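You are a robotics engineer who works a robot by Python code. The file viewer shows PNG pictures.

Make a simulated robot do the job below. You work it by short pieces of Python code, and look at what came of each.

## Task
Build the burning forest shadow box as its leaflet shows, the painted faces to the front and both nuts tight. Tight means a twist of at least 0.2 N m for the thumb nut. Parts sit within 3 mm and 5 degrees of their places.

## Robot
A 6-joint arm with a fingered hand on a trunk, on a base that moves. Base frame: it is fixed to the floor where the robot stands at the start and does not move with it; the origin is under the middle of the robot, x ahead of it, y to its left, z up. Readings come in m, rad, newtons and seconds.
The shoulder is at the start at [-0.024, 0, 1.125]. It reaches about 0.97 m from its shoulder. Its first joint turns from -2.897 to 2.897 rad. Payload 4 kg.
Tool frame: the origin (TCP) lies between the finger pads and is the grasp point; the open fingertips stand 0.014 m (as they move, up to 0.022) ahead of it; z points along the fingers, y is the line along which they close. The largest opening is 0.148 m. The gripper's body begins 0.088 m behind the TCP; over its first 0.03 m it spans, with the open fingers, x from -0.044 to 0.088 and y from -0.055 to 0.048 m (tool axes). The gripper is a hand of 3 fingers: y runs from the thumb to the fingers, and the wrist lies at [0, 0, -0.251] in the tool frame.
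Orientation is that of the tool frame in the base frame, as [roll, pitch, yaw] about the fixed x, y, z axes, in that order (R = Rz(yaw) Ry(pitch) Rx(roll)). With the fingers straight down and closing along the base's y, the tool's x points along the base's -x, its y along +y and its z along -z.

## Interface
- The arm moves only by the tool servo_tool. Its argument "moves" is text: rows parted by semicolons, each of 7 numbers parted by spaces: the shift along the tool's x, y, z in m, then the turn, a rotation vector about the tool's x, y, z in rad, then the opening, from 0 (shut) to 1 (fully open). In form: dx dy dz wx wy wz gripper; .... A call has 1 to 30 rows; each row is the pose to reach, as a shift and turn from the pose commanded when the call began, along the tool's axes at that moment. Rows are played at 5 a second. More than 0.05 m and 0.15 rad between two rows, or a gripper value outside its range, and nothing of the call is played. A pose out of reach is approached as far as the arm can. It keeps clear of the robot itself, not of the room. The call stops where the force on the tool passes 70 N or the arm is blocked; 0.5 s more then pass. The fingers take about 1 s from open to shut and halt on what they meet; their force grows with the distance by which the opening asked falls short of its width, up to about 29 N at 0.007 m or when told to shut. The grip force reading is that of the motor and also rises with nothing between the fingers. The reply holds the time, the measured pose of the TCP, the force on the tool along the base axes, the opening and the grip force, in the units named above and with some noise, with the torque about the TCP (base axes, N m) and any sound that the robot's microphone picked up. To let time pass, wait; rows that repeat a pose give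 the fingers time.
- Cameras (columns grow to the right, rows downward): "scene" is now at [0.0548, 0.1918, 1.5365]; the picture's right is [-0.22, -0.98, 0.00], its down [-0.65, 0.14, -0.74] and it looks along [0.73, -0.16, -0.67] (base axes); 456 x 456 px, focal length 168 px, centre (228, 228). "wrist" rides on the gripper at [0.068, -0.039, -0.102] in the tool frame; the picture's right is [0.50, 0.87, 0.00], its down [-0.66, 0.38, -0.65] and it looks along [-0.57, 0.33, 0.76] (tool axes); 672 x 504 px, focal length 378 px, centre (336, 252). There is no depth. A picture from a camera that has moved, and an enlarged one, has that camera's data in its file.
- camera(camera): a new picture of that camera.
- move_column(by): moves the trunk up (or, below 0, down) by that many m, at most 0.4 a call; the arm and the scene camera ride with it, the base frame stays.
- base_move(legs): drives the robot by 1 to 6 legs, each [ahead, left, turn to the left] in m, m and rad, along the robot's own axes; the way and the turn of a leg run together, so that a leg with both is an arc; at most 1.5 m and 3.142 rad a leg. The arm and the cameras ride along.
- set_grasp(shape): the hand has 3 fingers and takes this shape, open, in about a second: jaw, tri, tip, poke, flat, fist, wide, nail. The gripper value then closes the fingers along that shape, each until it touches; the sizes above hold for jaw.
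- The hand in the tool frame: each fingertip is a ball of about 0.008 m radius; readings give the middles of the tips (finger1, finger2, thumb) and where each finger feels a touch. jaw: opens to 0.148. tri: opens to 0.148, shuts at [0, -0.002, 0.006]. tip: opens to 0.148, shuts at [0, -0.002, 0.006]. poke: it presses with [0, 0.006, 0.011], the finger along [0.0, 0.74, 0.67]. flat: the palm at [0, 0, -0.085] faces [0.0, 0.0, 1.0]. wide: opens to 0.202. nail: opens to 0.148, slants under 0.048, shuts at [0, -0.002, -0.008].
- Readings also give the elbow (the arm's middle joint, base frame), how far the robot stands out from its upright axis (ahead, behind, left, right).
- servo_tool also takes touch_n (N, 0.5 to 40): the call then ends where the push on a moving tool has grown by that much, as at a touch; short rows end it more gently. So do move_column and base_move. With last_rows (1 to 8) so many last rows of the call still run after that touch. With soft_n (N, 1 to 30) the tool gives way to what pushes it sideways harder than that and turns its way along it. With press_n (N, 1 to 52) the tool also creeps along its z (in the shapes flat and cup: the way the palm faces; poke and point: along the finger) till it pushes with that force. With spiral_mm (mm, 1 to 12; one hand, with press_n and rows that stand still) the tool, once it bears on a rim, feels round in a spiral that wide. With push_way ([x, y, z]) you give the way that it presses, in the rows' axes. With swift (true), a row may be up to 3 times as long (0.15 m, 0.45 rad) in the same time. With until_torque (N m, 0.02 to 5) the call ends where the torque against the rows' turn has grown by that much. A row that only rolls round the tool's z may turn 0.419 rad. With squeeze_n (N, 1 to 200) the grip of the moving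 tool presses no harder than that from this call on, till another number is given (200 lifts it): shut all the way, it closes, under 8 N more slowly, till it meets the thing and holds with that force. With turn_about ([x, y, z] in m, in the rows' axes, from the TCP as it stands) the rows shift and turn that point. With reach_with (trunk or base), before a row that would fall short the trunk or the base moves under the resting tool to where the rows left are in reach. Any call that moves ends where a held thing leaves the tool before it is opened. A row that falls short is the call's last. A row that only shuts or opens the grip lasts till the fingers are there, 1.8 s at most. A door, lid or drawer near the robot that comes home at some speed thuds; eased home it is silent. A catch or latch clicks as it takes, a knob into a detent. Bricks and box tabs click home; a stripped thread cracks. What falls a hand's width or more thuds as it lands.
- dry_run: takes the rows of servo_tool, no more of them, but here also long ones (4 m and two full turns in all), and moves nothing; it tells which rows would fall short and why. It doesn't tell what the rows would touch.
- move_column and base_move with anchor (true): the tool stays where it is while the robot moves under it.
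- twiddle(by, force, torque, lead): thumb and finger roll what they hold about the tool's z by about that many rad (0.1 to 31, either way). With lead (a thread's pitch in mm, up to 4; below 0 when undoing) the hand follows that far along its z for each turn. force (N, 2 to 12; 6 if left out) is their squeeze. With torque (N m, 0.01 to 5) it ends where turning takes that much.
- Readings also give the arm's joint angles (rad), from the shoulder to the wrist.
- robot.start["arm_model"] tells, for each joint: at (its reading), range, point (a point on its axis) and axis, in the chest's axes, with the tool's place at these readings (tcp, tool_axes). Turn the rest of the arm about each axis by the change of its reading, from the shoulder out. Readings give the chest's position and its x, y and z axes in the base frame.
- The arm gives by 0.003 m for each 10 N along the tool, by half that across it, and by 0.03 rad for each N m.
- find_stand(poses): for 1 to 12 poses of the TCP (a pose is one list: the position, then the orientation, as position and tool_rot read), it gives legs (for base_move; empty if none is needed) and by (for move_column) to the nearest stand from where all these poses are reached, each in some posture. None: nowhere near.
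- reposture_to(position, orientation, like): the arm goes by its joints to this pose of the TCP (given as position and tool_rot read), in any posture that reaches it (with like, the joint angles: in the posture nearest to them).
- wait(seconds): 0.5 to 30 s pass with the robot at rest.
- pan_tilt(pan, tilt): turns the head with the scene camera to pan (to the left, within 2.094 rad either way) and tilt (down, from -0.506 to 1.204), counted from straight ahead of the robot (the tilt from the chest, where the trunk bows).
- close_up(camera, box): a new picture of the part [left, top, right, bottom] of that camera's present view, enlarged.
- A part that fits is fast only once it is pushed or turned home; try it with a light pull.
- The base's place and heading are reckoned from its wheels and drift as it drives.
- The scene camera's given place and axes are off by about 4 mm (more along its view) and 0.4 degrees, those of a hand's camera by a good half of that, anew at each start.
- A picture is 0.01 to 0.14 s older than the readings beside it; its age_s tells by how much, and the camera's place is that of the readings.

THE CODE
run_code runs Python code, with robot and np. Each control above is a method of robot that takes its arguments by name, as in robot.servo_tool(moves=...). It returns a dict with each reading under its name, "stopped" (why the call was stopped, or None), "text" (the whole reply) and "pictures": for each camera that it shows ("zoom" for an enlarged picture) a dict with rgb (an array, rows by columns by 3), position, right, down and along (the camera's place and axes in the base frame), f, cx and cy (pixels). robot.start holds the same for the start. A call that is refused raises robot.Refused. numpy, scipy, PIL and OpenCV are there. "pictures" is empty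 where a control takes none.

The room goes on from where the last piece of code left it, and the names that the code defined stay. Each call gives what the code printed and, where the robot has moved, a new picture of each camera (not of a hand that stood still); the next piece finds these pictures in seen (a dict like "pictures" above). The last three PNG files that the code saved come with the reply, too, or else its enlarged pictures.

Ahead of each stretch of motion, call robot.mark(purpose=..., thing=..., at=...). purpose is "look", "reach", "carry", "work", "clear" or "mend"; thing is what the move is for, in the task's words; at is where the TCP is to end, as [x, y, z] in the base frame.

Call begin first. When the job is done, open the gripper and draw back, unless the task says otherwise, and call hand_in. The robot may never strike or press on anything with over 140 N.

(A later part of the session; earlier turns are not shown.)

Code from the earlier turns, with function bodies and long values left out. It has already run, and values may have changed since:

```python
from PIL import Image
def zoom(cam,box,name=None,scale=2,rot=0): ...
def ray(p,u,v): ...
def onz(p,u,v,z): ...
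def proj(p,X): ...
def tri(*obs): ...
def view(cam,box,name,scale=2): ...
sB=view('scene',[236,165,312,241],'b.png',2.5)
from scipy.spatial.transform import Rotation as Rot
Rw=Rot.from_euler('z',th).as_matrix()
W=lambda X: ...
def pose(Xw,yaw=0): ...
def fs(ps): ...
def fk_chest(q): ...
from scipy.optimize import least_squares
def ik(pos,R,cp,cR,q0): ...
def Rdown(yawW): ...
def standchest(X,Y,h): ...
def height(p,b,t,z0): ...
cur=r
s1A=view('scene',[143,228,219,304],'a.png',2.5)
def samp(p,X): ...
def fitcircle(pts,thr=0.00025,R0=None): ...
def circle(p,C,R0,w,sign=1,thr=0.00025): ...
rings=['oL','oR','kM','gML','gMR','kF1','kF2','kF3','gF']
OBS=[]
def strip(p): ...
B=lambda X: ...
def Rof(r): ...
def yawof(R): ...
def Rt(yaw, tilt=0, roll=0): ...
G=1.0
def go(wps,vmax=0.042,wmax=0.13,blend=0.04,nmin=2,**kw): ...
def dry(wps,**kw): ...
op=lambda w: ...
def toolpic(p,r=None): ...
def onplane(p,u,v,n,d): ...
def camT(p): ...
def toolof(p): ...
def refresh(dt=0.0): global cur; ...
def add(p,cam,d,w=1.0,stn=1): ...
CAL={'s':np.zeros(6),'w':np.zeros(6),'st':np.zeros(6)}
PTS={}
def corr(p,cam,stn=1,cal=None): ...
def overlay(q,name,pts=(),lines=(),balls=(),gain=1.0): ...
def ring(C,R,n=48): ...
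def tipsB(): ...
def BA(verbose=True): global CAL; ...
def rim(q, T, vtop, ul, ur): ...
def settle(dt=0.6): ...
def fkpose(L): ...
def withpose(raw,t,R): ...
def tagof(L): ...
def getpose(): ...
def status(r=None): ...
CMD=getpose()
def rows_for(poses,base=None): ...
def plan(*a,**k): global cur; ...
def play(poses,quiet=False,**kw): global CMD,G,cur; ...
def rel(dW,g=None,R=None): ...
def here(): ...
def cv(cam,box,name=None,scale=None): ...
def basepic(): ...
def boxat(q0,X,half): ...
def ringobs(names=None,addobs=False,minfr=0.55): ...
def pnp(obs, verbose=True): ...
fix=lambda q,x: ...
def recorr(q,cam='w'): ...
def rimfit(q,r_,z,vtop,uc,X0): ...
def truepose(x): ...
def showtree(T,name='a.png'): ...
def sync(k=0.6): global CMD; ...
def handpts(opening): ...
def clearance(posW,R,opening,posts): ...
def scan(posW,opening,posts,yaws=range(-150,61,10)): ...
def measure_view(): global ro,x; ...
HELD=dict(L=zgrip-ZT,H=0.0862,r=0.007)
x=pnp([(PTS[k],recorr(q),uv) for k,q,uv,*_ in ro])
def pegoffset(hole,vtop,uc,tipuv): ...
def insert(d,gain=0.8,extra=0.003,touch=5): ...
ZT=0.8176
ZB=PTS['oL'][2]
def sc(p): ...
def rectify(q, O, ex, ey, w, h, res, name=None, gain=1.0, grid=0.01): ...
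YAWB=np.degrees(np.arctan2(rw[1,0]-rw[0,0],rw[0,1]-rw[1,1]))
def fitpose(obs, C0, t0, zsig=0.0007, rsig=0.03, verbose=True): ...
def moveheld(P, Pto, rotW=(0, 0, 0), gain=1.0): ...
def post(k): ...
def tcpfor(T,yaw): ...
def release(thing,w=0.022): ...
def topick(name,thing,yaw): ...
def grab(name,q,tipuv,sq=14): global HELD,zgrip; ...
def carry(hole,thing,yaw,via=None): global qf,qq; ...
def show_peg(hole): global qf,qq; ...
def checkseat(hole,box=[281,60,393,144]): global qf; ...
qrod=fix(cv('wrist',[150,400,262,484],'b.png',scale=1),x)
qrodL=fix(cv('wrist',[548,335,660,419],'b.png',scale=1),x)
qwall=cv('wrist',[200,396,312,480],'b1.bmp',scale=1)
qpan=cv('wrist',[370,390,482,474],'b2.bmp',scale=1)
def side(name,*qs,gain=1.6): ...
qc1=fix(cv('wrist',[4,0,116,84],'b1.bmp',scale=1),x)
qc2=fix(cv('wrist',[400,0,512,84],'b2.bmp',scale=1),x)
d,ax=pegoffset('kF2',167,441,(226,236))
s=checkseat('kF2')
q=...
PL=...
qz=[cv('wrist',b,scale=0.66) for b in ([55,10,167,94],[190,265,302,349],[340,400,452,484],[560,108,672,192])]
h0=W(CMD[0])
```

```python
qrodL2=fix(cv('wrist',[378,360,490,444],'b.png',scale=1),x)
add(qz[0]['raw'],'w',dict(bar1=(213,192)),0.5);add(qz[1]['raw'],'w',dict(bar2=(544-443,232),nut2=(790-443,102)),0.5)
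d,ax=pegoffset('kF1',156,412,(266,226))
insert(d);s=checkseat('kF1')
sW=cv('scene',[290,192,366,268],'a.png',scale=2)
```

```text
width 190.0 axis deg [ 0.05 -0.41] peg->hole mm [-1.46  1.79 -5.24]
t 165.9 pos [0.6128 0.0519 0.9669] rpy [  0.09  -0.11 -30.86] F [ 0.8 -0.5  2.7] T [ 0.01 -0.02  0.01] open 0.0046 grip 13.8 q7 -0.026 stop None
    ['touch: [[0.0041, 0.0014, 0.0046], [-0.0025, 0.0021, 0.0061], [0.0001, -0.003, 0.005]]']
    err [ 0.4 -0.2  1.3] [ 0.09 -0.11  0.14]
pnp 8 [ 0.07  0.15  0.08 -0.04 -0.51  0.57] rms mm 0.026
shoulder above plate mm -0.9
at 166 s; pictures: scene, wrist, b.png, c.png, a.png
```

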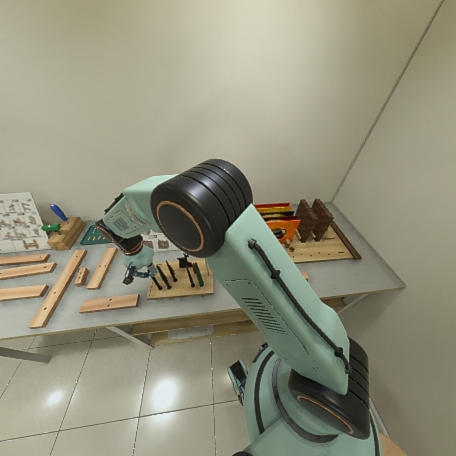

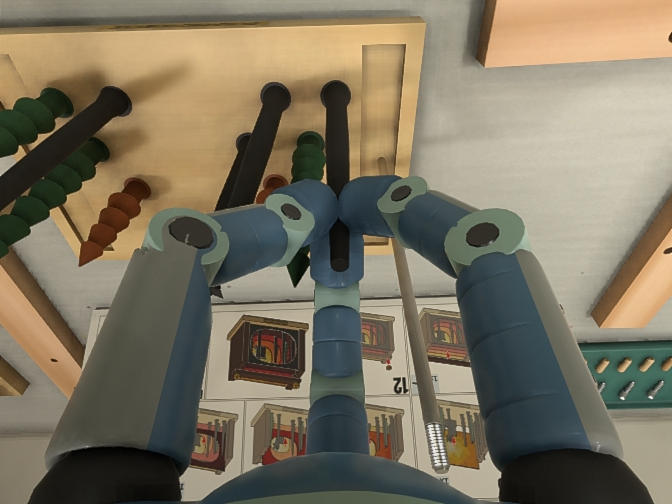

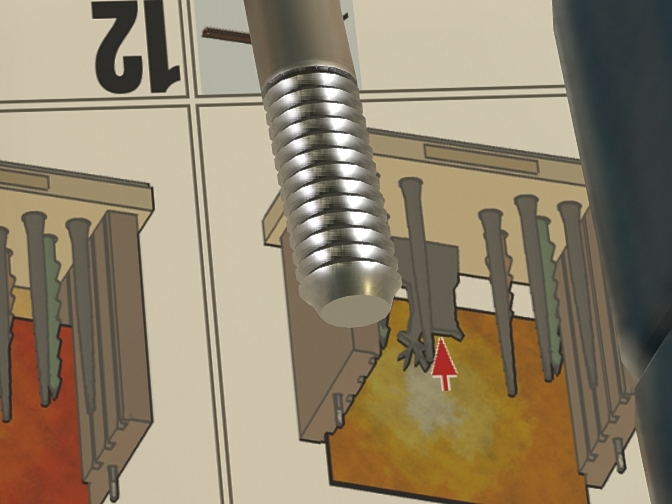

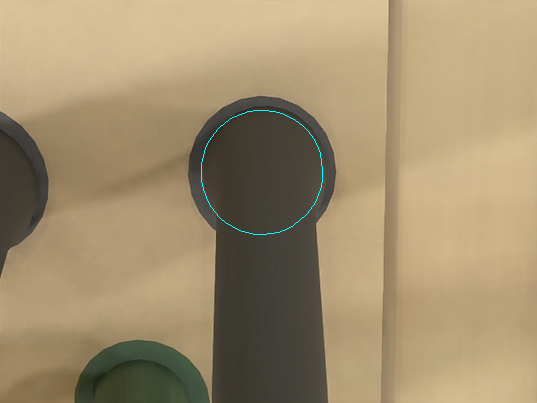

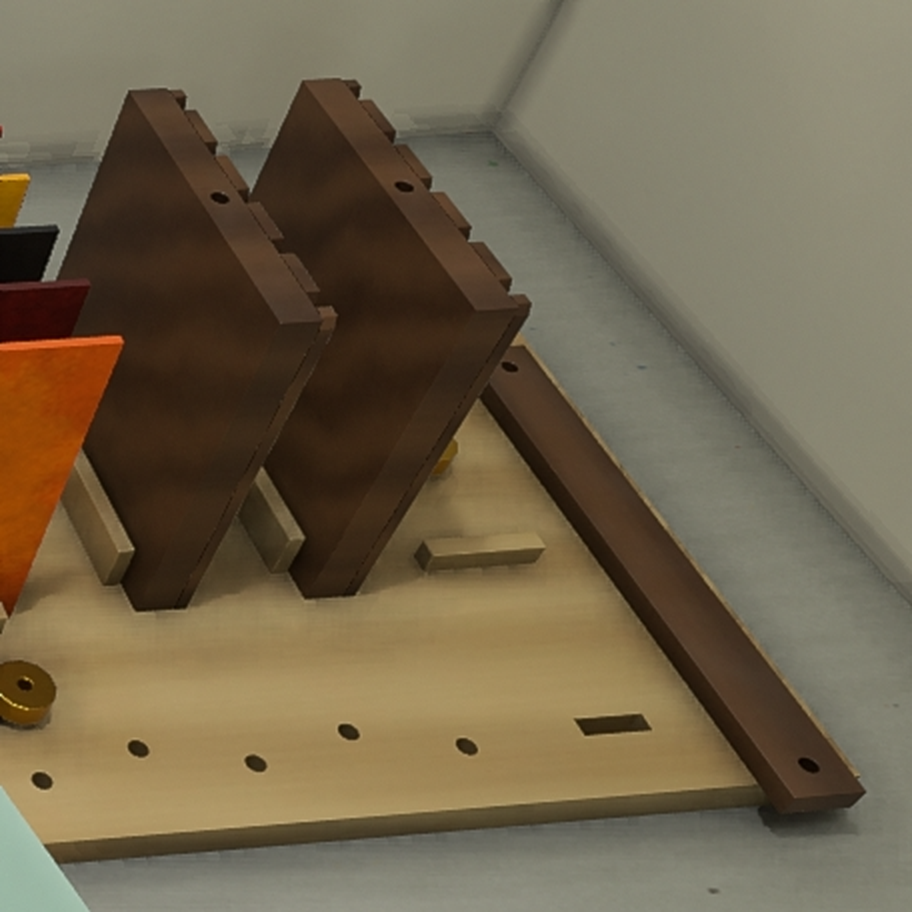

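```python
a,e=tri((qrodL,368,319),(qrodL2,354,311));print('rodL',W(a),e)
for z in (1.0245,1.0255,1.0265): print(z,W(onz(qrodL2,354,311,z)),W(onz(qrod,334,354,z)))
add(sW['raw'],'s',dict(w1FL=(280,323),w1FR=(319,321),w2FL=(476,311),w2FR=(515,309),w2h=(404,186),w1BL=(131,91),w2BL=(305,81),orTR=(122,339)),0.5)
add(qwall['raw'],'w',dict(w1FL=(459,236),w1FR=(201,240)),0.3);add(qz[2]['raw'],'w',dict(w2FL=(332,179),w2FR=(164,181)),0.4);add(qpan['raw'],'w',dict(orTR=(944-672,141)),0.3)
add(sB,'s',dict(w1FL=(834,304),w2FL=(967,266),w1BL=(614,172),w2BL=(741,138),orTR=(719,349)),0.3,0)
BA(False)
for k in ['w1FL','w1FR','w1BL','w1h','w2FL','w2FR','w2BL','w2h','orTR','bar1','bar2','nut1','nut2','rodRt','oL','gF','kF1']: print(k,W(PTS[k]))
sW=recorr(sW,'s');qwall=recorr(qwall);qpan=recorr(qpan);zw=PTS['w1FL'][2]
print('w1 bottom',W(onz(sW,139,610,ZT)),W(onz(sW,186,608,ZT)),'w2',W(onz(sW,306,598,ZT)),W(onz(sW,356,596,ZT)))
print('tops',[W(onz(sW,*uv,zw)) for uv in [(131,91),(219,197),(305,81),(404,186)]])
nx=B([1,0,0]);Xf=W(PTS['w1FL'])[0]
print('rib front',[W(onplane(qwall,*uv,nx,Xf)) for uv in [(113,254),(122,167),(207,167),(199,252)]])
for z in (zw,zw-0.002): print('ribs',[W(onz(qwall,*uv,z)) for uv in [(113,254),(131,285),(163,340),(230,456),(243,338)]])
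zp=PTS['orTR'][2];print('panels',[W(onz(qpan,u-672,v,zp)) for u,v in [(944,141),(939,167),(906,339),(902,358),(1340,333),(1340,351),(1340,486)]])
print('block',[W(onz(sW,*uv,ZT)) for uv in [(108,584),(122,584),(274,571)]],height(sW,(108,584),(119,552),ZT))
```

```text
rodL [0.6613 0.0834 1.0254] [6.43133323167981e-05, 6.431333231675206e-05]
1.0245 [0.6633 0.0839 1.0245] [ 0.6657 -0.1574  1.0245]
1.0255 [0.6613 0.0833 1.0255] [ 0.6632 -0.1561  1.0255]
1.0265 [0.6592 0.0828 1.0265] [ 0.6607 -0.1548  1.0265]
w1FL [ 0.8148 -0.659   0.9981]
w1FR [ 0.8164 -0.6766  0.9974]
w1BL [ 0.9697 -0.6615  0.9948]
w1h [ 0.893  -0.6686  0.9968]
w2FL [ 0.8169 -0.7402  0.997 ]
w2FR [ 0.8187 -0.7577  0.9962]
w2BL [ 0.9706 -0.7417  0.995 ]
w2h [ 0.8941 -0.7491  0.9966]
orTR [ 0.8205 -0.6015  0.9873]
bar1 [ 0.7055 -0.9033  0.8292]
bar2 [ 0.9442 -0.8996  0.8304]
nut1 [ 0.7688 -0.5874  0.8346]
nut2 [ 0.8905 -0.8301  0.8383]
rodRt [ 0.6645 -0.1562  1.0254]
oL [0.679  0.0059 0.8254]
gF [ 0.6162 -0.1266  0.8254]
kF1 [0.6146 0.0513 0.8254]
w1 bottom [ 0.8161 -0.6621  0.8176] [ 0.8155 -0.6839  0.8176] w2 [ 0.8168 -0.7409  0.8176] [ 0.8161 -0.7643  0.8176]
tops [array([ 0.964 , -0.6581,  0.9981]), array([ 0.8901, -0.6668,  0.9981]), array([ 0.965 , -0.7378,  0.9981]), array([ 0.8909, -0.7469,  0.9981])]
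rib front [array([ 0.8148, -0.6819,  0.9986]), array([ 0.8148, -0.6826,  0.9928]), array([ 0.8148, -0.6768,  0.9929]), array([ 0.8148, -0.6761,  0.9985])]
ribs [array([ 0.8161, -0.6823,  0.9981]), array([ 0.821 , -0.6822,  0.9981]), array([ 0.8304, -0.6821,  0.9981]), array([ 0.8526, -0.6817,  0.9981]), array([ 0.8302, -0.6763,  0.9981])]
ribs [array([ 0.8208, -0.6839,  0.9961]), array([ 0.8259, -0.6838,  0.9961]), array([ 0.8355, -0.6837,  0.9961]), array([ 0.8585, -0.6833,  0.9961]), array([ 0.8354, -0.6777,  0.9961])]
panels [array([ 0.8197, -0.6015,  0.9873]), array([ 0.8237, -0.6015,  0.9873]), array([ 0.8536, -0.6009,  0.9873]), array([ 0.8573, -0.6009,  0.9873]), array([ 0.8535, -0.5662,  0.9873]), array([ 0.857 , -0.5654,  0.9873]), array([ 0.8867, -0.5588,  0.9873])]
block [array([ 0.8321, -0.6538,  0.8176]), array([ 0.8316, -0.6602,  0.8176]), array([ 0.8335, -0.7332,  0.8176])] (array([ 0.8321, -0.6538,  0.8176]), np.float64(0.0216), np.float64(0.0016))
at 166 s; pictures: none, as the robot has not moved
```

```python
dzg=PTS['oL'][2]-ZB;ZB+=dzg;ZT+=dzg
ROD={'L':np.array([0.6618,0.0835,1.0262]),'R':np.array([0.6640,-0.1564,1.0262])};PC=(ROD['L']+ROD['R'])/2;PC[2]=ZB
Rp=Rot.from_euler('z',np.radians(YAWB)).as_matrix()
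PB=lambda x,y,z=0:B(PC+Rp@np.array([x,y,z],float))
print([(k,(Rp.T@(W(PTS[k])-PC)*1000).round(1)) for k in rings]);print({k:(Rp.T@(v+[0.0005,0,dzg]-PC)*1000).round(1) for k,v in PL.items()})
release('fourth black trunk',0.018);h0=W(CMD[0])
T=[0.8925,-0.6795,0.9875]
wp=[([h0[0],h0[1],1.06],CMD[1],G),([0.70,-0.2,1.085],Rt(-85),None),([0.86,-0.62,1.06],Rt(-172),None),([T[0],T[1],1.04],Rt(-179.4),op(0.055)),(T,Rt(-179.4),op(0.055))]
dry(wp,blend=[0.014,0.05,0.02,0.015])
```

```text
[('oL', array([16.4, 42.2,  0. ])), ('oR', array([ 16.4, -61.8,   0. ])), ('kM', array([-15.5,  28.2,  -0. ])), ('gML', array([-15.5,  70.2,  -0. ])), ('gMR', array([-15.6, -79.7,  -0. ])), ('kF1', array([-47.5,  88.2,  -0. ])), ('kF2', array([-47.5,  50.2,  -0. ])), ('kF3', array([-47.5, -51.7,  -0. ])), ('gF', array([-47.5, -89.7,  -0. ]))]
{'cFR': array([ -86.4, -139.5,    0. ]), 'pRo': array([ -76.2, -129.4,    0. ]), 'pRi': array([ -76.2, -103.9,    0. ]), 'pLi': array([-76.2, 104.2,   0. ]), 'pLo': array([-76.3, 129.5,   0. ]), 'cFL': array([-86.4, 139.7,   0. ])}
26 rows: every row is in reach
fingertips at the last pose, as now bent (base frame): [[1.054, -0.428, 0.981], [1.025, -0.437, 0.98], [1.033, -0.408, 0.98]]
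at 167 s; pictures: scene, wrist
```

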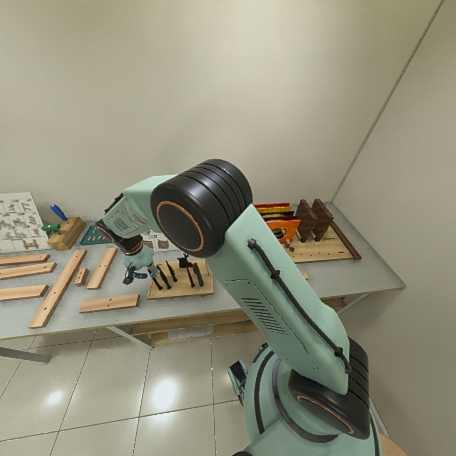

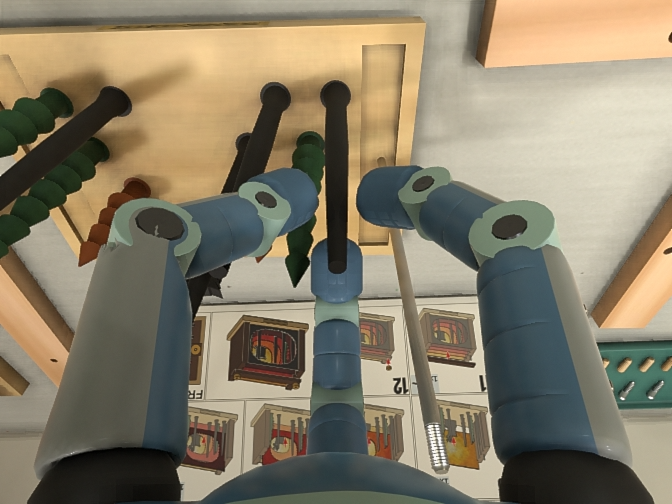

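```python
PC=PC+Rp@np.array([0.00045,0.0002,0])
robot.mark(purpose='reach',thing='right side wall',at=list(B(T)))
go(wp,blend=[0.014,0.05,0.02,0.015])
q=cv('wrist',[0,0,672,504]);overlay(q,'a.png',gain=1.5)
```

```text
t 172.6 pos [ 0.8929 -0.6785  0.985 ] rpy [  -0.     -0.26 -179.03] F [ 0.  -0.6  0. ] T [-0.01  0.01  0.  ] open 0.0554 grip 0.1 q7 1.082 stop None
    err [ 0.4  1.  -2.5] [-0.   -0.26  0.37]
at 173 s; pictures: scene, wrist, a.png
```

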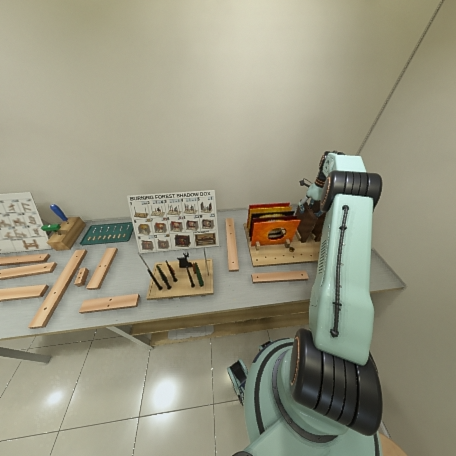

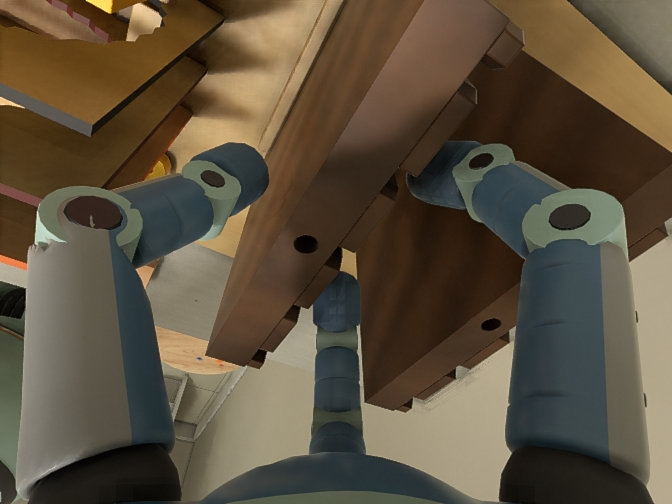

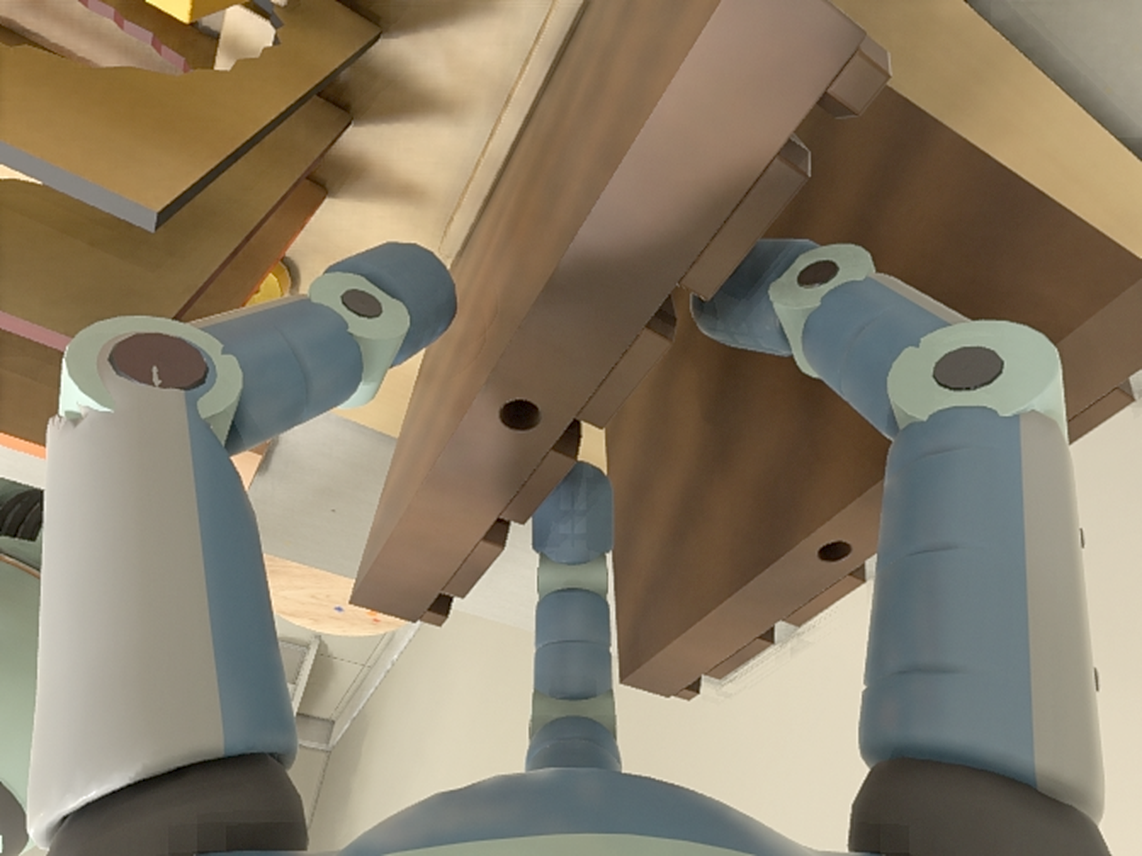

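```python
for z in (0.9965,0.998): 
    print(z,[W(onz(q,*uv,z)) for uv in [(520,415),(350,603),(420,620),(866,35),(715,0)]],'\n   w2',[W(onz(q,*uv,z)) for uv in [(834,551),(620,683),(673,696)]])
print('bottom edge',[W(onz(q,*uv,ZT)) for uv in [(385,490),(1000,160)]])
add(q['raw'],'w',dict(w1h=(520,415),w1FL=(350,603),w1FR=(420,620),w2h=(834,551),w2FL=(620,683),w2FR=(673,696)),0.5)
for k in ['w1h','w1FL','w1FR','w2h','w2FL','w2FR']:
    X,e=tri(*[(corr(o[2],o[0],o[1]),o[4],o[5]) for o in OBS if o[3]==k]);print(k,W(X),np.round(e,4))
print('black top',W(onz(q,158,212,0.9875)),W(onz(q,154,231,0.9875)))
```

```text
0.9965 [array([ 0.8924, -0.6672,  0.9965]), array([ 0.8169, -0.6598,  0.9965]), array([ 0.8188, -0.6775,  0.9965]), array([ 0.968 , -0.6749,  0.9965]), array([ 0.9613, -0.6568,  0.9965])] 
   w2 [array([ 0.8935, -0.7469,  0.9965]), array([ 0.8179, -0.7395,  0.9965]), array([ 0.8195, -0.7573,  0.9965])]
0.998 [array([ 0.8935, -0.6667,  0.998 ]), array([ 0.8193, -0.6594,  0.998 ]), array([ 0.8212, -0.6768,  0.998 ]), array([ 0.9679, -0.6743,  0.998 ]), array([ 0.9613, -0.6564,  0.998 ])] 
   w2 [array([ 0.8946, -0.7451,  0.998 ]), array([ 0.8203, -0.7378,  0.998 ]), array([ 0.8218, -0.7553,  0.998 ])]
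bottom edge [array([ 0.6591, -0.6861,  0.8184]), array([ 0.9752, -0.8321,  0.8184])]
w1h [ 0.8921 -0.6678  0.9972] [0.0006 0.0011 0.0009]
w1FL [ 0.8163 -0.66    0.9971] [0.0011 0.0008 0.0016 0.0008]
w1FR [ 0.8174 -0.6774  0.9957] [0.0009 0.0009 0.0005]
w2h [ 0.8931 -0.7479  0.9972] [0.0016 0.0009 0.0012]
w2FL [ 0.8173 -0.7403  0.9972] [0.0014 0.0011 0.001  0.0011]
w2FR [ 0.8184 -0.7579  0.9962] [0.0016 0.0016 0.0003]
black top [ 0.893  -0.6008  0.9875] [ 0.8893 -0.6007  0.9875]
at 173 s; pictures: none, as the robot has not moved
```

```python
play([rel([0,0,0],op(0.04)),rel([0,0,0],op(0.026)),rel([0,0,0],op(0.026)),rel([0,0,0],op(0.026))],squeeze_n=200);print(cur['fingertips'])
q=cv('wrist',[0,0,672,504],scale=1);print([W(onz(q,*(np.array(uv)/1.7),0.997)) for uv in [(520,415)]]);overlay(q,'a.png',gain=1.5,pts=[B([0.8927,-0.667,0.997]),B([0.8177,-0.6597,0.997]),B([0.968,-0.6747,0.997])])
```

```text
t 174.5 pos [ 0.8932 -0.6787  0.9853] rpy [   0.05   -0.16 -179.03] F [ 0.8 -1.6 -0.1] T [-0.    0.02  0.  ] open 0.0322 grip 26.4 q7 1.082 stop None
    ['mean force: [0.03, 0.12, -0.11]', 'touch: [[0.0039, 0.0051, 0.003], [-0.0048, 0.0052, 0.0016], [0.0002, -0.0218, 0.0057]]']
    err [ 0.7  0.8 -2.2] [ 0.05 -0.16  0.37]
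[[0.0061, 0.0088, 0.0003], [-0.0063, 0.0081, 0.0004], [0.0001, -0.0253, 0.0046]]
[array([ 0.8928, -0.6673,  0.997 ])]
at 174 s; pictures: scene, wrist, a.png
```

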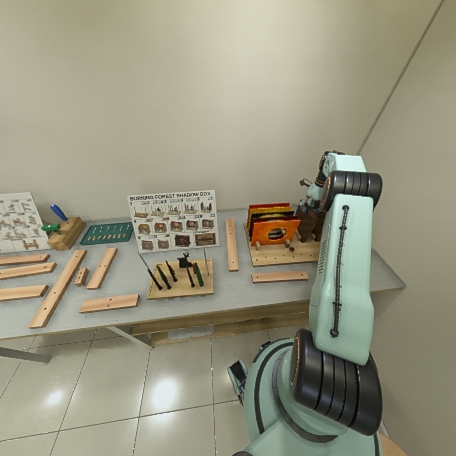

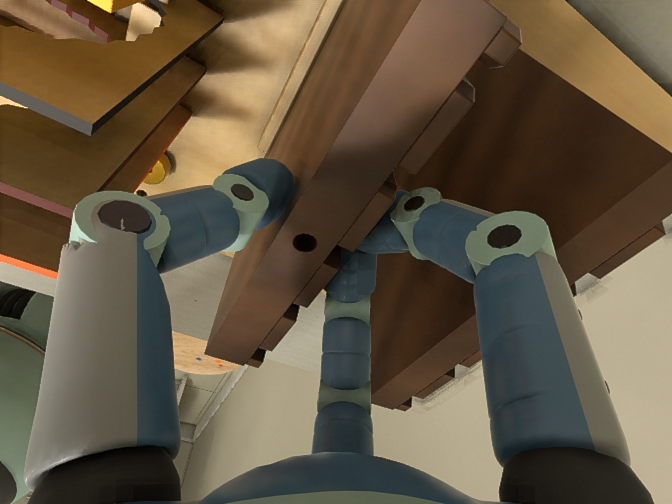

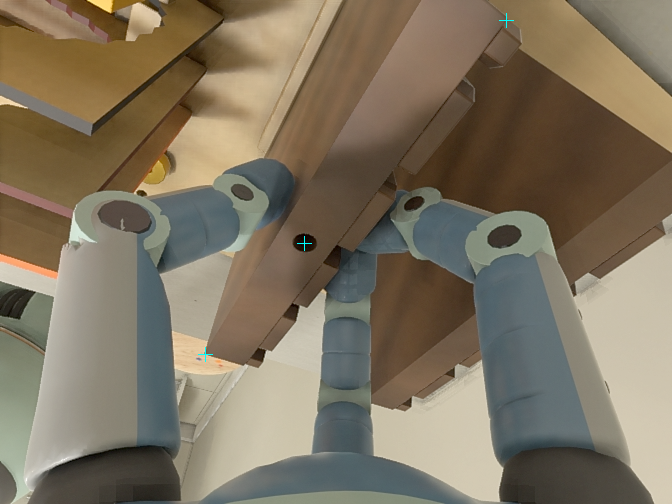

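```python
robot.mark(purpose='carry',thing='right side wall',at=list(PB(0,-0.1085,0.163)))
posew=getpose();h0=W(CMD[0])
go([(h0+[0,0,0.035],CMD[1],None)],vmax=0.012);print(cur['fingertips'])
q=cv('wrist',[0,0,672,504],scale=1.7);overlay(q,'a.png',gain=1.5);sW=cv('scene',[280,192,356,268],'b.png',scale=2)
```

```text
t 175.9 pos [ 0.893  -0.6797  1.0221] rpy [   0.13   -0.06 -179.07] F [ 0.3 -0.6 -3.5] T [-0.05  0.01  0.01] open 0.0317 grip 22.2 q7 1.084 stop None
    ['touch: [[0.0059, 0.0024, 0.0029], [-0.0069, 0.0029, 0.0025], [0.0004, -0.0222, 0.0052]]']
    err [ 0.5 -0.2 -0.4] [ 0.13 -0.06  0.33]
[[0.0072, 0.0077, 0.0006], [-0.007, 0.0082, 0.001], [0.0001, -0.0261, 0.0044]]
at 176 s; pictures: scene, wrist, a.png, b.png
```

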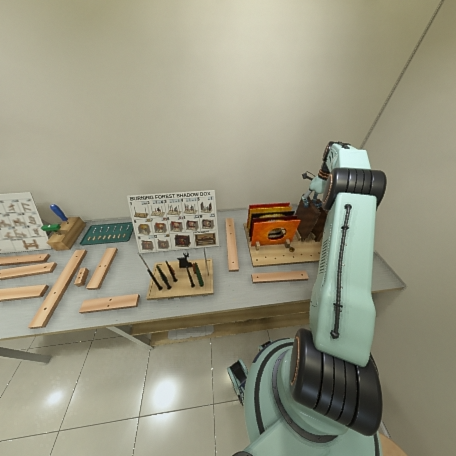

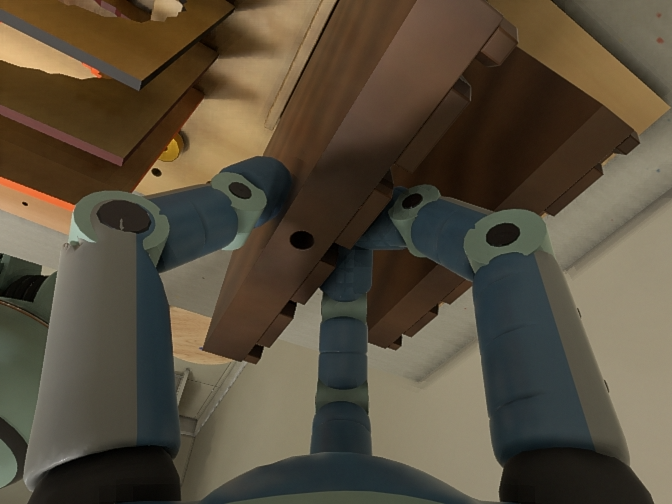

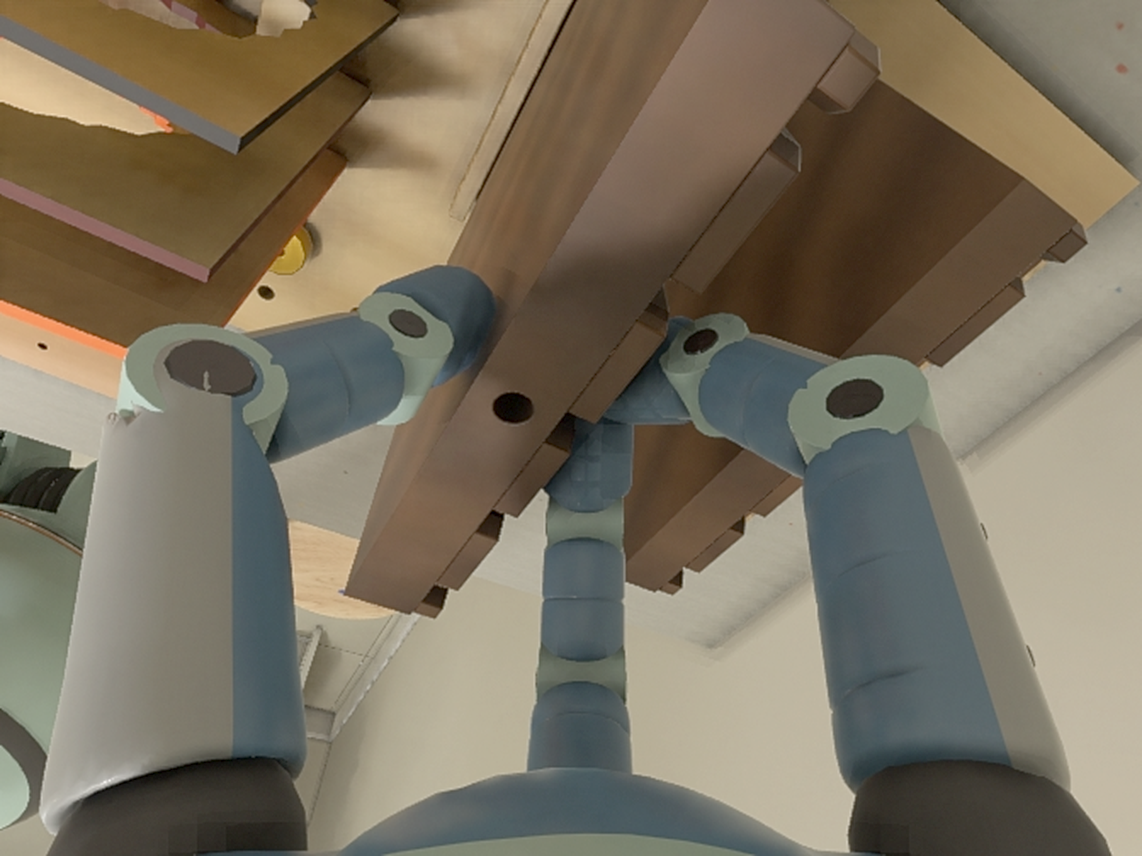

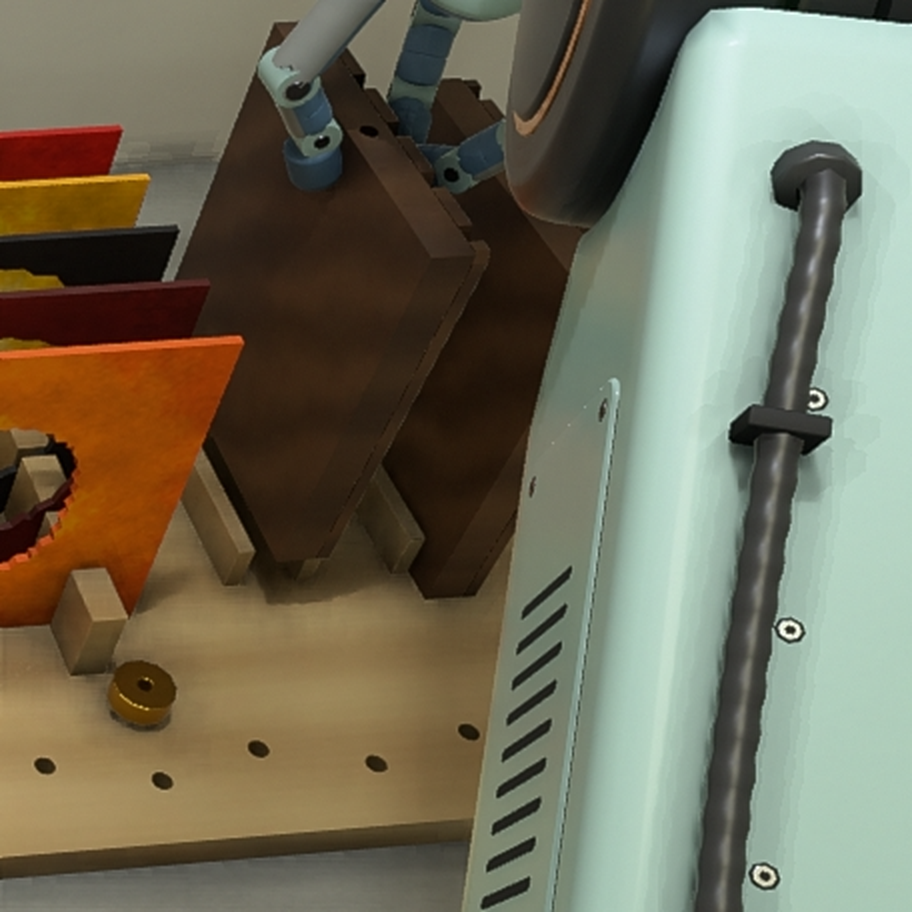

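```python
h0=W(CMD[0]);rR=W(PB(0,-0.12))
wp=[([0.86,h0[1],1.045],Rt(-177),None),([0.73,-0.675,1.10],Rt(-160),None),([0.665,-0.45,1.215],None,None),([rR[0],-0.27,1.222],Rt(-12),None),([rR[0],rR[1]+0.0125,1.21],Rt(YAWB),None)]
ps=plan(wp,vmax=0.04,wmax=0.14,blend=[0.02,0.04,0.05,0.04]);print(len(ps))
print(robot.dry_run(moves=rows_for(ps[:30]))['text'])
play(ps);print(cur['fingertips'])
q=cv('wrist',[0,0,672,504],scale=1.7);overlay(q,'a.png',gain=1.5);sW=cv('scene',[140,150,260,270],'b.png',scale=2)
```

```text
28
every row is in reach
fingertips at the last pose, as now bent (base frame): [[0.669, 0.039, 1.208], [0.683, 0.043, 1.208], [0.685, 0.008, 1.204]]
t 182.1 pos [ 0.6641 -0.1426  1.2111] rpy [ 0.29 -0.03  0.41] F [ 0.5 -0.5 -3.5] T [0.05 0.05 0.01] open 0.0312 grip 22.1 q7 -0.96 stop None
    ['touch: [[0.0063, 0.0028, 0.0034], [-0.0091, 0.0026, 0.0032], [-0.0004, -0.0206, 0.0054]]']
    err [-0.3  1.2  1.1] [ 0.29 -0.03 -0.11]
[[0.0081, 0.0086, 0.0017], [-0.0075, 0.0073, 0.0006], [0.0001, -0.0261, 0.0044]]
at 182 s; pictures: scene, wrist, a.png, b.png
```

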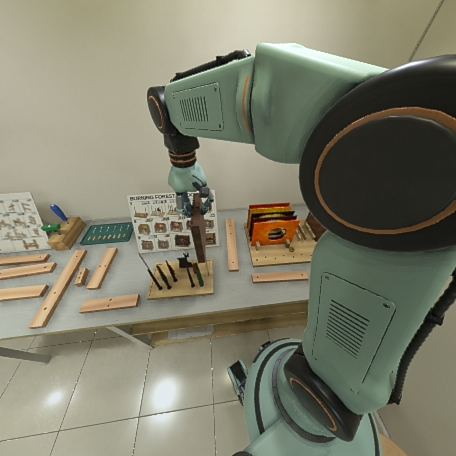

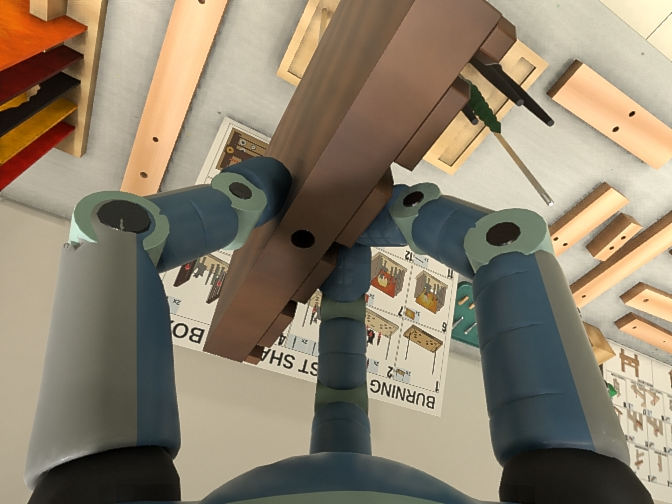

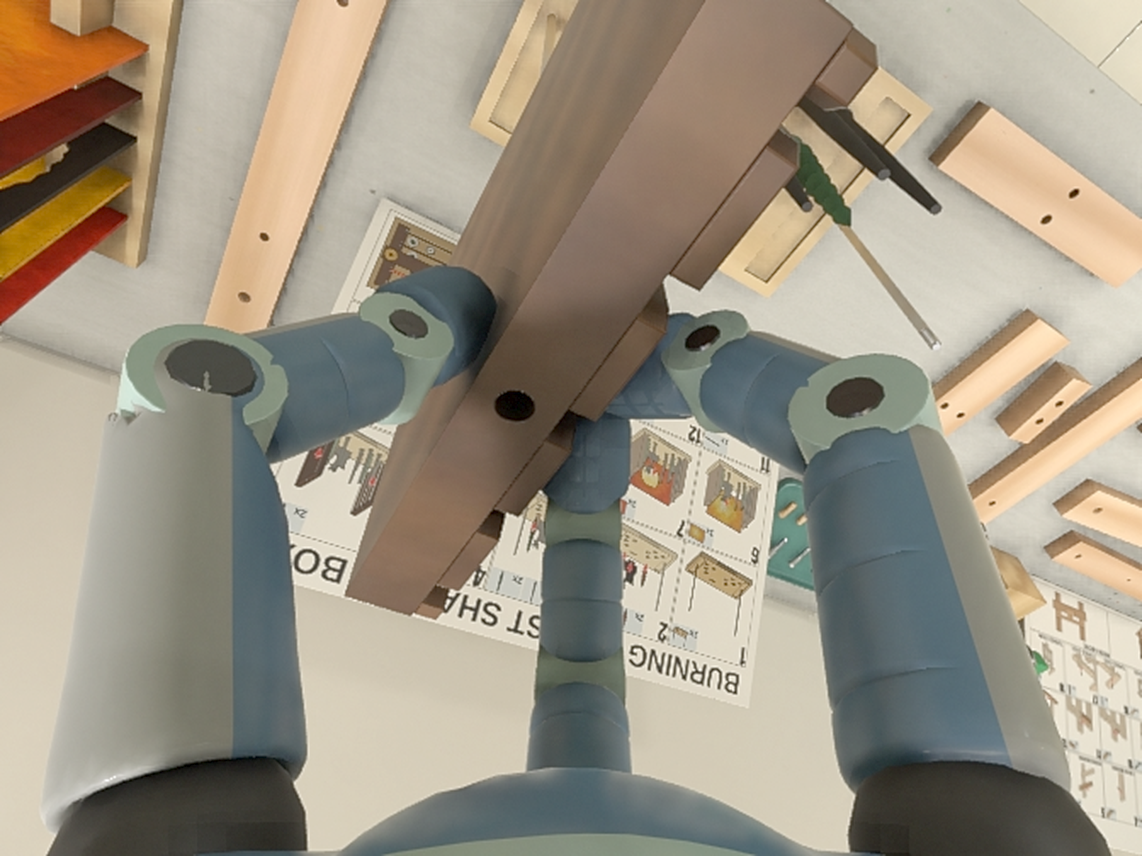

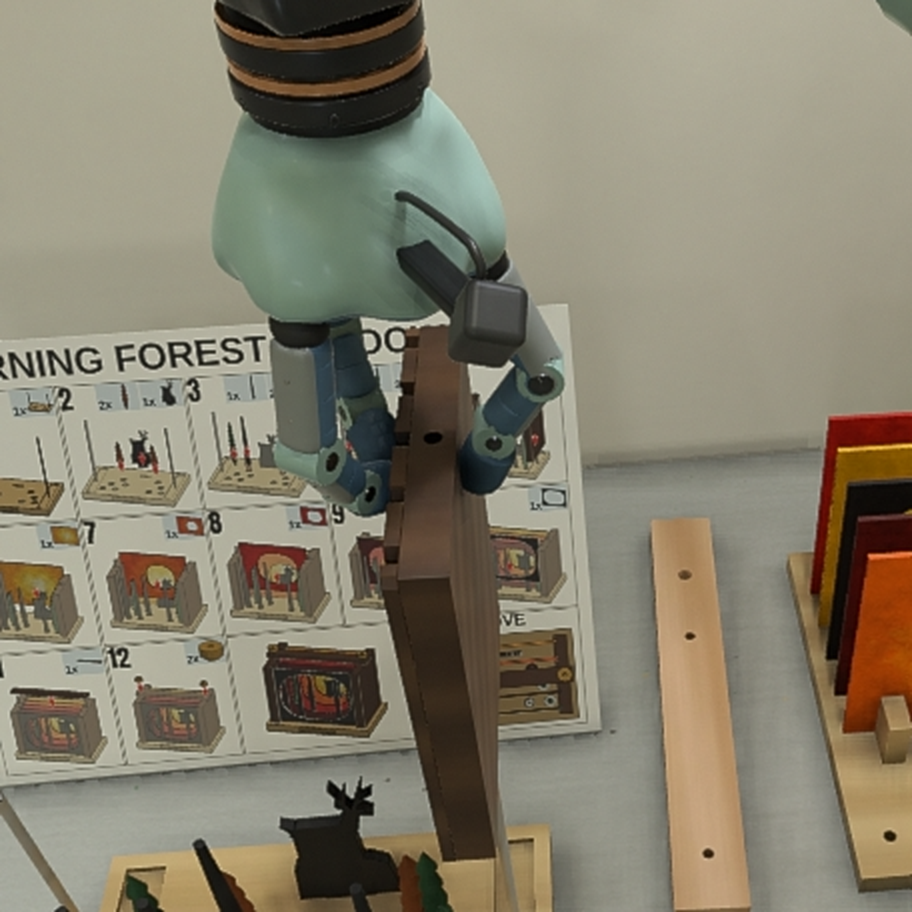

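```python
WH=0.1795;WL=0.0755
def wallpts(side):
    # side=+1: ribs toward +y (right wall); model axes = plate axes, origin at the bore's lower end
    s=side;return dict(hole=[0,0,WH],tFo=[-WL,-0.009*s,WH],tFi=[-WL,0.009*s,WH],tBo=[WL,-0.009*s,WH],tBi=[WL,0.009*s,WH],bFo=[-WL,-0.009*s,0],bFi=[-WL,0.009*s,0],bFr=[-WL,0.015*s,0],bBo=[WL,-0.009*s,0],bBr=[WL,0.015*s,0])
plateK=dict(BR=PB(0.087,-0.1396),BL=PB(0.087,0.1396),FL=PB(-0.087,0.1396),FR=PB(-0.087,-0.1396),rodL=PB(0,0.12,0.2008),rodR=PB(0,-0.12,0.2008))
qA=cv('wrist',[250,0,362,84],scale=1);qB=cv('wrist',[440,120,580,225],scale=1)
overlay(qA,'t1.bmp',pts=list(plateK.values()));overlay(qB,'t2.bmp',pts=list(plateK.values()))
Image.fromarray(np.hstack([np.array(Image.open(f)) for f in('t1.bmp','t2.bmp')])).save('a.png')
print({k:(proj(qA,v).round(1),proj(qB,v).round(1)) for k,v in plateK.items()})
sA2=cv('scene',[165,200,241,276],scale=2.5);overlay(sA2,'b.png',gain=1.7,pts=list(plateK.values()))
print({k:proj(sA2,v).round(1) for k,v in plateK.items()})
```

```text
{'BR': (array([150.9, 447.9]), array([-791.3, -217.7])), 'BL': (array([1205.4, 1053.2]), array([ 52.3, 266.6])), 'FL': (array([1790.2,  384.3]), array([ 520.2, -268.5])), 'FR': (array([ 596.8, -559.4]), array([ -434.6, -1023.5])), 'rodL': (array([1799.4, 1225.9]), array([527.6, 404.7])), 'rodR': (array([409.6, 377.5]), array([-584.3, -274. ]))}
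{'BR': array([707.9, 871.2]), 'BL': array([-151.2,  936.1]), 'FL': array([-282.5, 1474. ]), 'FR': array([ 723.4, 1384.9]), 'rodL': array([-399.9,  787.9]), 'rodR': array([585.1, 717.5])}
at 182 s; pictures: a.png, b.png
```

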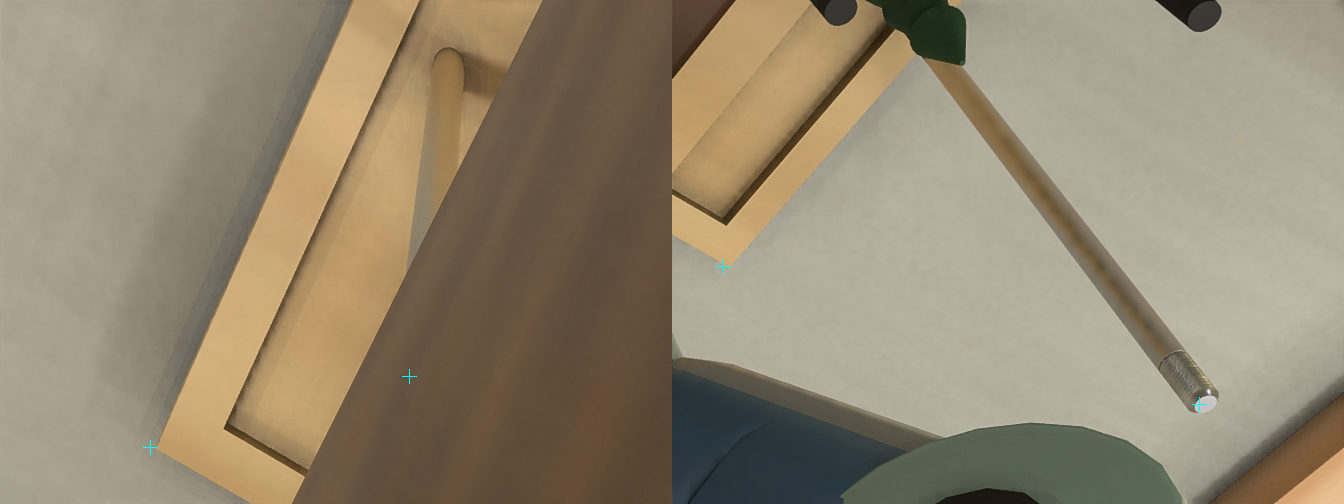

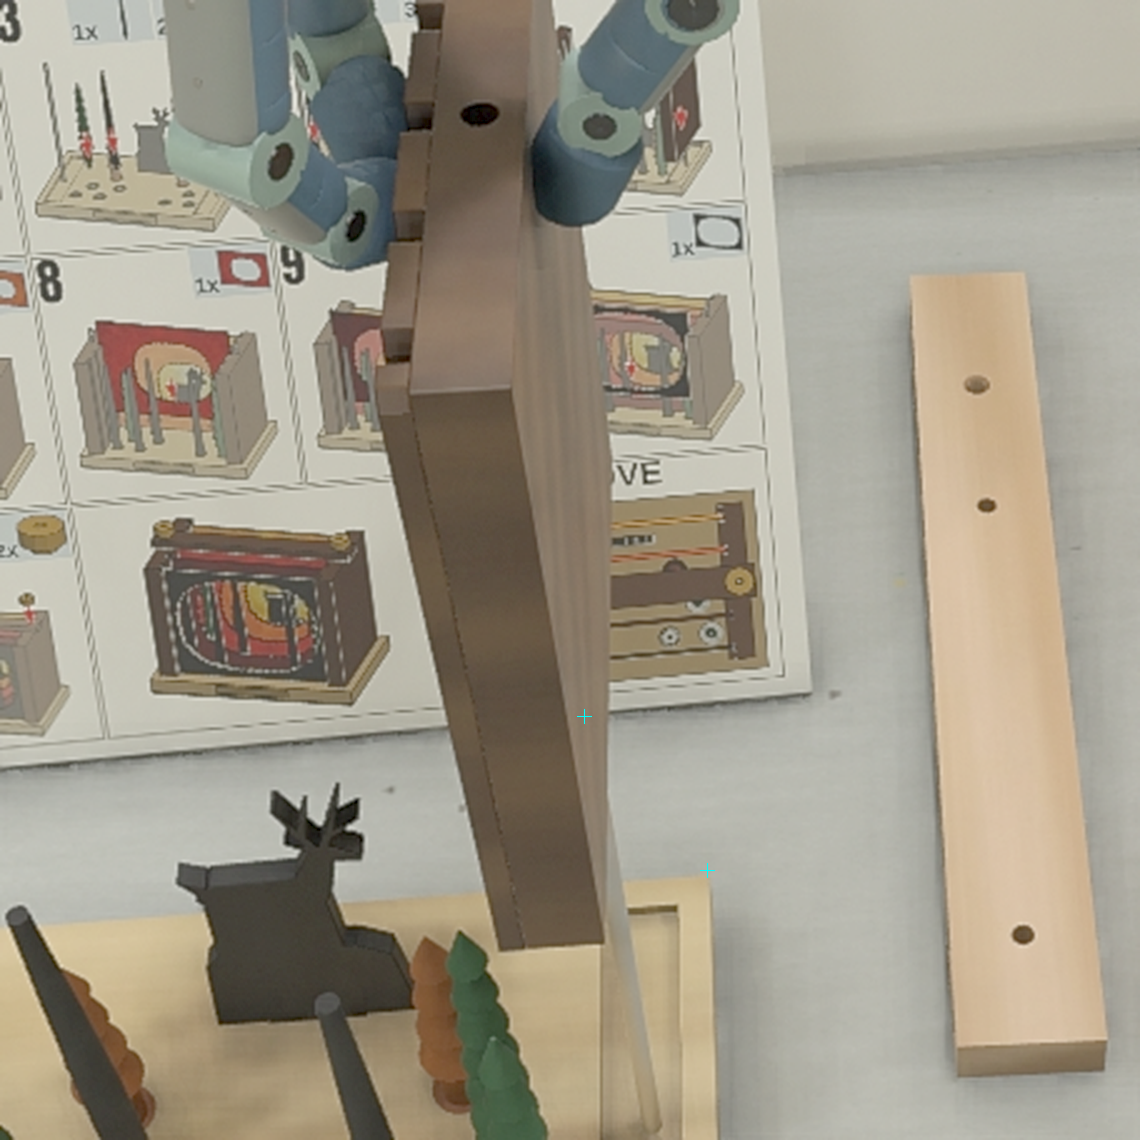

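```python
sobs=[(PTS[o[3]],corr(o[2],'s'),np.array(o[4:6])) for o in OBS if o[0]=='s' and o[1]==1 and o[3] in rings]
print([ (proj(q_,X)-uv).round(1) for X,q_,uv in sobs][:4])
s1c=sc(s1A);print(proj(s1c,plateK['rodR']),(915,302),proj(s1c,plateK['BR']),(1040,456),proj(s1c,plateK['FR']),(1054,969),proj(s1c,plateK['FL']),(48,1059),proj(s1c,plateK['BL']),(179,521))
def pnp2(obs,sig=0.0002,prior=(0.0007,0.0012)):
    def f(x):
        res=[(proj(fix(q,x),X)-uv)*np.linalg.norm(X-q['position'])/q['f']/sig for X,q,uv in obs]
        return np.concatenate(res+[x[:3]/prior[0],x[3:]/prior[1]])
    s=least_squares(f,np.zeros(6),x_scale=0.001);print('pnp2',(s.x*1000).round(2),'res mm',(s.fun[:-6]*sig*1000).round(2));return s.x
XS=pnp2(sobs+[(plateK['rodR'],s1c,np.array([915,302]))],0.0001,(0.002,0.003))
x=pnp2([(plateK['BR'],qA,(157,447)),(plateK['BL'],qB,(729-672,266)),(plateK['rodL'],qB,(1206-672,404)),(PB(0,-0.12,-0.0055),qA,(448,63))])
```

```text
[array([ 0.3, -3.6]), array([ 0.2, -3.5]), array([ 0.2, -3.6]), array([ 0.3, -3.7])]
[915.0724 297.4567] (915, 302) [1037.8693  451.1601] (1040, 456) [1053.4221  964.9197] (1054, 969) [  47.5294 1053.9768] (48, 1059) [178.781  516.1049] (179, 521)
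pnp2 [-0.03 -1.3   0.37 -0.33 -0.04 -0.21] res mm [-0.   -0.03  0.    0.02 -0.02  0.02  0.01 -0.01 -0.01  0.02  0.01  0.    0.02  0.01 -0.    0.   -0.01 -0.02  0.   -0.02]
pnp2 [-0.6   0.08  0.05 -0.01 -1.26  0.12] res mm [-0.08  0.13 -0.06  0.01 -0.03 -0.    0.12 -0.13]
at 182 s; pictures: none, as the robot has not moved
```

```python
c0=CAL['s'];R1=Rot.from_rotvec(c0[3:]);CAL['s']=np.r_[c0[:3]+R1.apply(XS[:3]),(R1*Rot.from_rotvec(XS[3:])).as_rotvec()]
RPB=Rw@Rp
def fitobj(pts,lines,t0,free=None,verbose=True,r0=(0,0,0),zsig=0.01):
    # pts: (model, pic, uv); lines: (modelA, modelB, pic, uv). Pose in the plate's frame.
    def T(x,X): return B(PC)+RPB@(Rot.from_rotvec(x[3:6]).apply(np.array(X,float))+x[:3])
    def f(x):
        r=[]
        for X,q,uv in pts:
            P=T(x,X);r+=list((proj(q,P)-uv)*((P-q['position'])@q['along'])/q['f']/0.0002)
        for A,Bb,q,uv in lines:
            a,b=T(x,A),T(x,Bb);o,d=ray(q,*uv);n=np.cross(d,b-a);r.append((a-o)@n/np.linalg.norm(n)/0.0002)
        return np.r_[r,(x[:3]-t0)/np.array([.01,.01,zsig]),(x[3:6]-r0)/0.05]
    s=least_squares(f,np.r_[t0,r0],x_scale=0.001,loss='soft_l1',f_scale=2)
    sd=np.sqrt(np.diag(np.linalg.inv(s.jac.T@s.jac)))
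    if verbose: print('pose mm',(s.x[:3]*1000).round(2),'deg',np.degrees(s.x[3:6]).round(2),'+-',(sd[:3]*1000).round(2),np.degrees(sd[3:]).round(2),'\nres mm',(s.fun[:-6]*0.2).round(2))
    return s.x
M=wallpts(1);sA2=recorr(sA2,'s');qx=fix(q,x);qAx=fix(qA,x)
pts=[(M[k],sA2,uv) for k,uv in dict(hole=(479,114),tFo=(511,388),tFi=(411,392),bFo=(602,942),bFi=(525,947),bFr=(500,950)).items()]+[(M[k],qx,uv) for k,uv in dict(hole=(515,406),tBo=(346,595),tBi=(416,614),tFi=(853,28)).items()]
lines=[(M['bFo'],M['bBo'],qAx,(543,0)),(M['bFo'],M['bBo'],qAx,(293,503)),(M['bBo'],M['tBo'],qx,(395,425))]
xw=fitobj(pts,lines,np.array([0,-0.12,0.215]))
```

```text
pose mm [   1.56 -118.33  215.4 ] deg [ 0.28 -0.16 -0.45] +- [0.23 0.13 0.21] [0.05 0.07 0.09] 
res mm [ 0.21  0.37  0.29  0.05 -0.37  0.33  0.84  0.22  0.17  0.31 -0.22  0.04  0.06  0.14 -0.24  0.24 -0.71  0.63 -0.03  0.48 -0.09 -0.07 -0.9 ]
at 182 s; pictures: none, as the robot has not moved
```

```python
def objP(xw,X=(0,0,0)): return B(PC)+RPB@(Rot.from_rotvec(xw[3:6]).apply(np.array(X,float))+xw[:3])
def place_to(xw,to,X=(0,0,0),gain=1.0,rg=1.0):
    return moveheld(objP(xw,X),PB(*to),-rg*np.degrees(Rp@xw[3:6]),gain)
p1,R1_=place_to(xw,(0,-0.12,0.206));print(p1,yawof(R1_))
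t_h,R_h=truepose(x);xw0=xw.copy()
go([(p1,R1_,None),(p1+[0,0,-0.025],R1_,None)],vmax=0.005,blend=0.001,touch_n=2.5)
def heldnow(t,R):
    D=R@R_h.T;P=t+D@(objP(xw0)-t_h);return np.r_[RPB.T@(P-B(PC)),Rot.from_matrix(RPB.T@D@RPB@Rot.from_rotvec(xw0[3:]).as_matrix()).as_rotvec()]
xh=heldnow(*getpose());print((xh[:3]*1000).round(1),np.degrees(xh[3:]).round(2))
sA2=cv('scene',[165,205,241,281],scale=1.5);overlay(sA2,'b.png',gain=1.7,pts=[objP(xh,v) for v in M.values()])
```

```text
[ 0.6633 -0.1446  1.2005] [-0.2842  0.16    0.9665]
t 183.7 pos [ 0.6637 -0.1443  1.1958] rpy [-0.19 -0.    0.84] F [-0.4 -0.5 -3.9] T [0.05 0.02 0.01] open 0.0315 grip 22.4 q7 -0.965 stop stopped in row 6: the force on the tool changed by as much as was asked; the commanded pose now lies on the row's line, as far along as the tool got
    ['touch: [[0.0067, 0.0033, 0.0037], [-0.0086, 0.0031, 0.0035], [0.0, -0.0204, 0.0051]]', "stopped in row 6: the force on the tool changed by as much as was asked; the commanded pose now lies on the row's line, as far along as the tool got"]
    err [0. 0. 0.] [0. 0. 0.]
[   0.7 -120.8  200.2] [-0.15 -0.11  0.04]
at 184 s; pictures: scene, wrist, b.png
```

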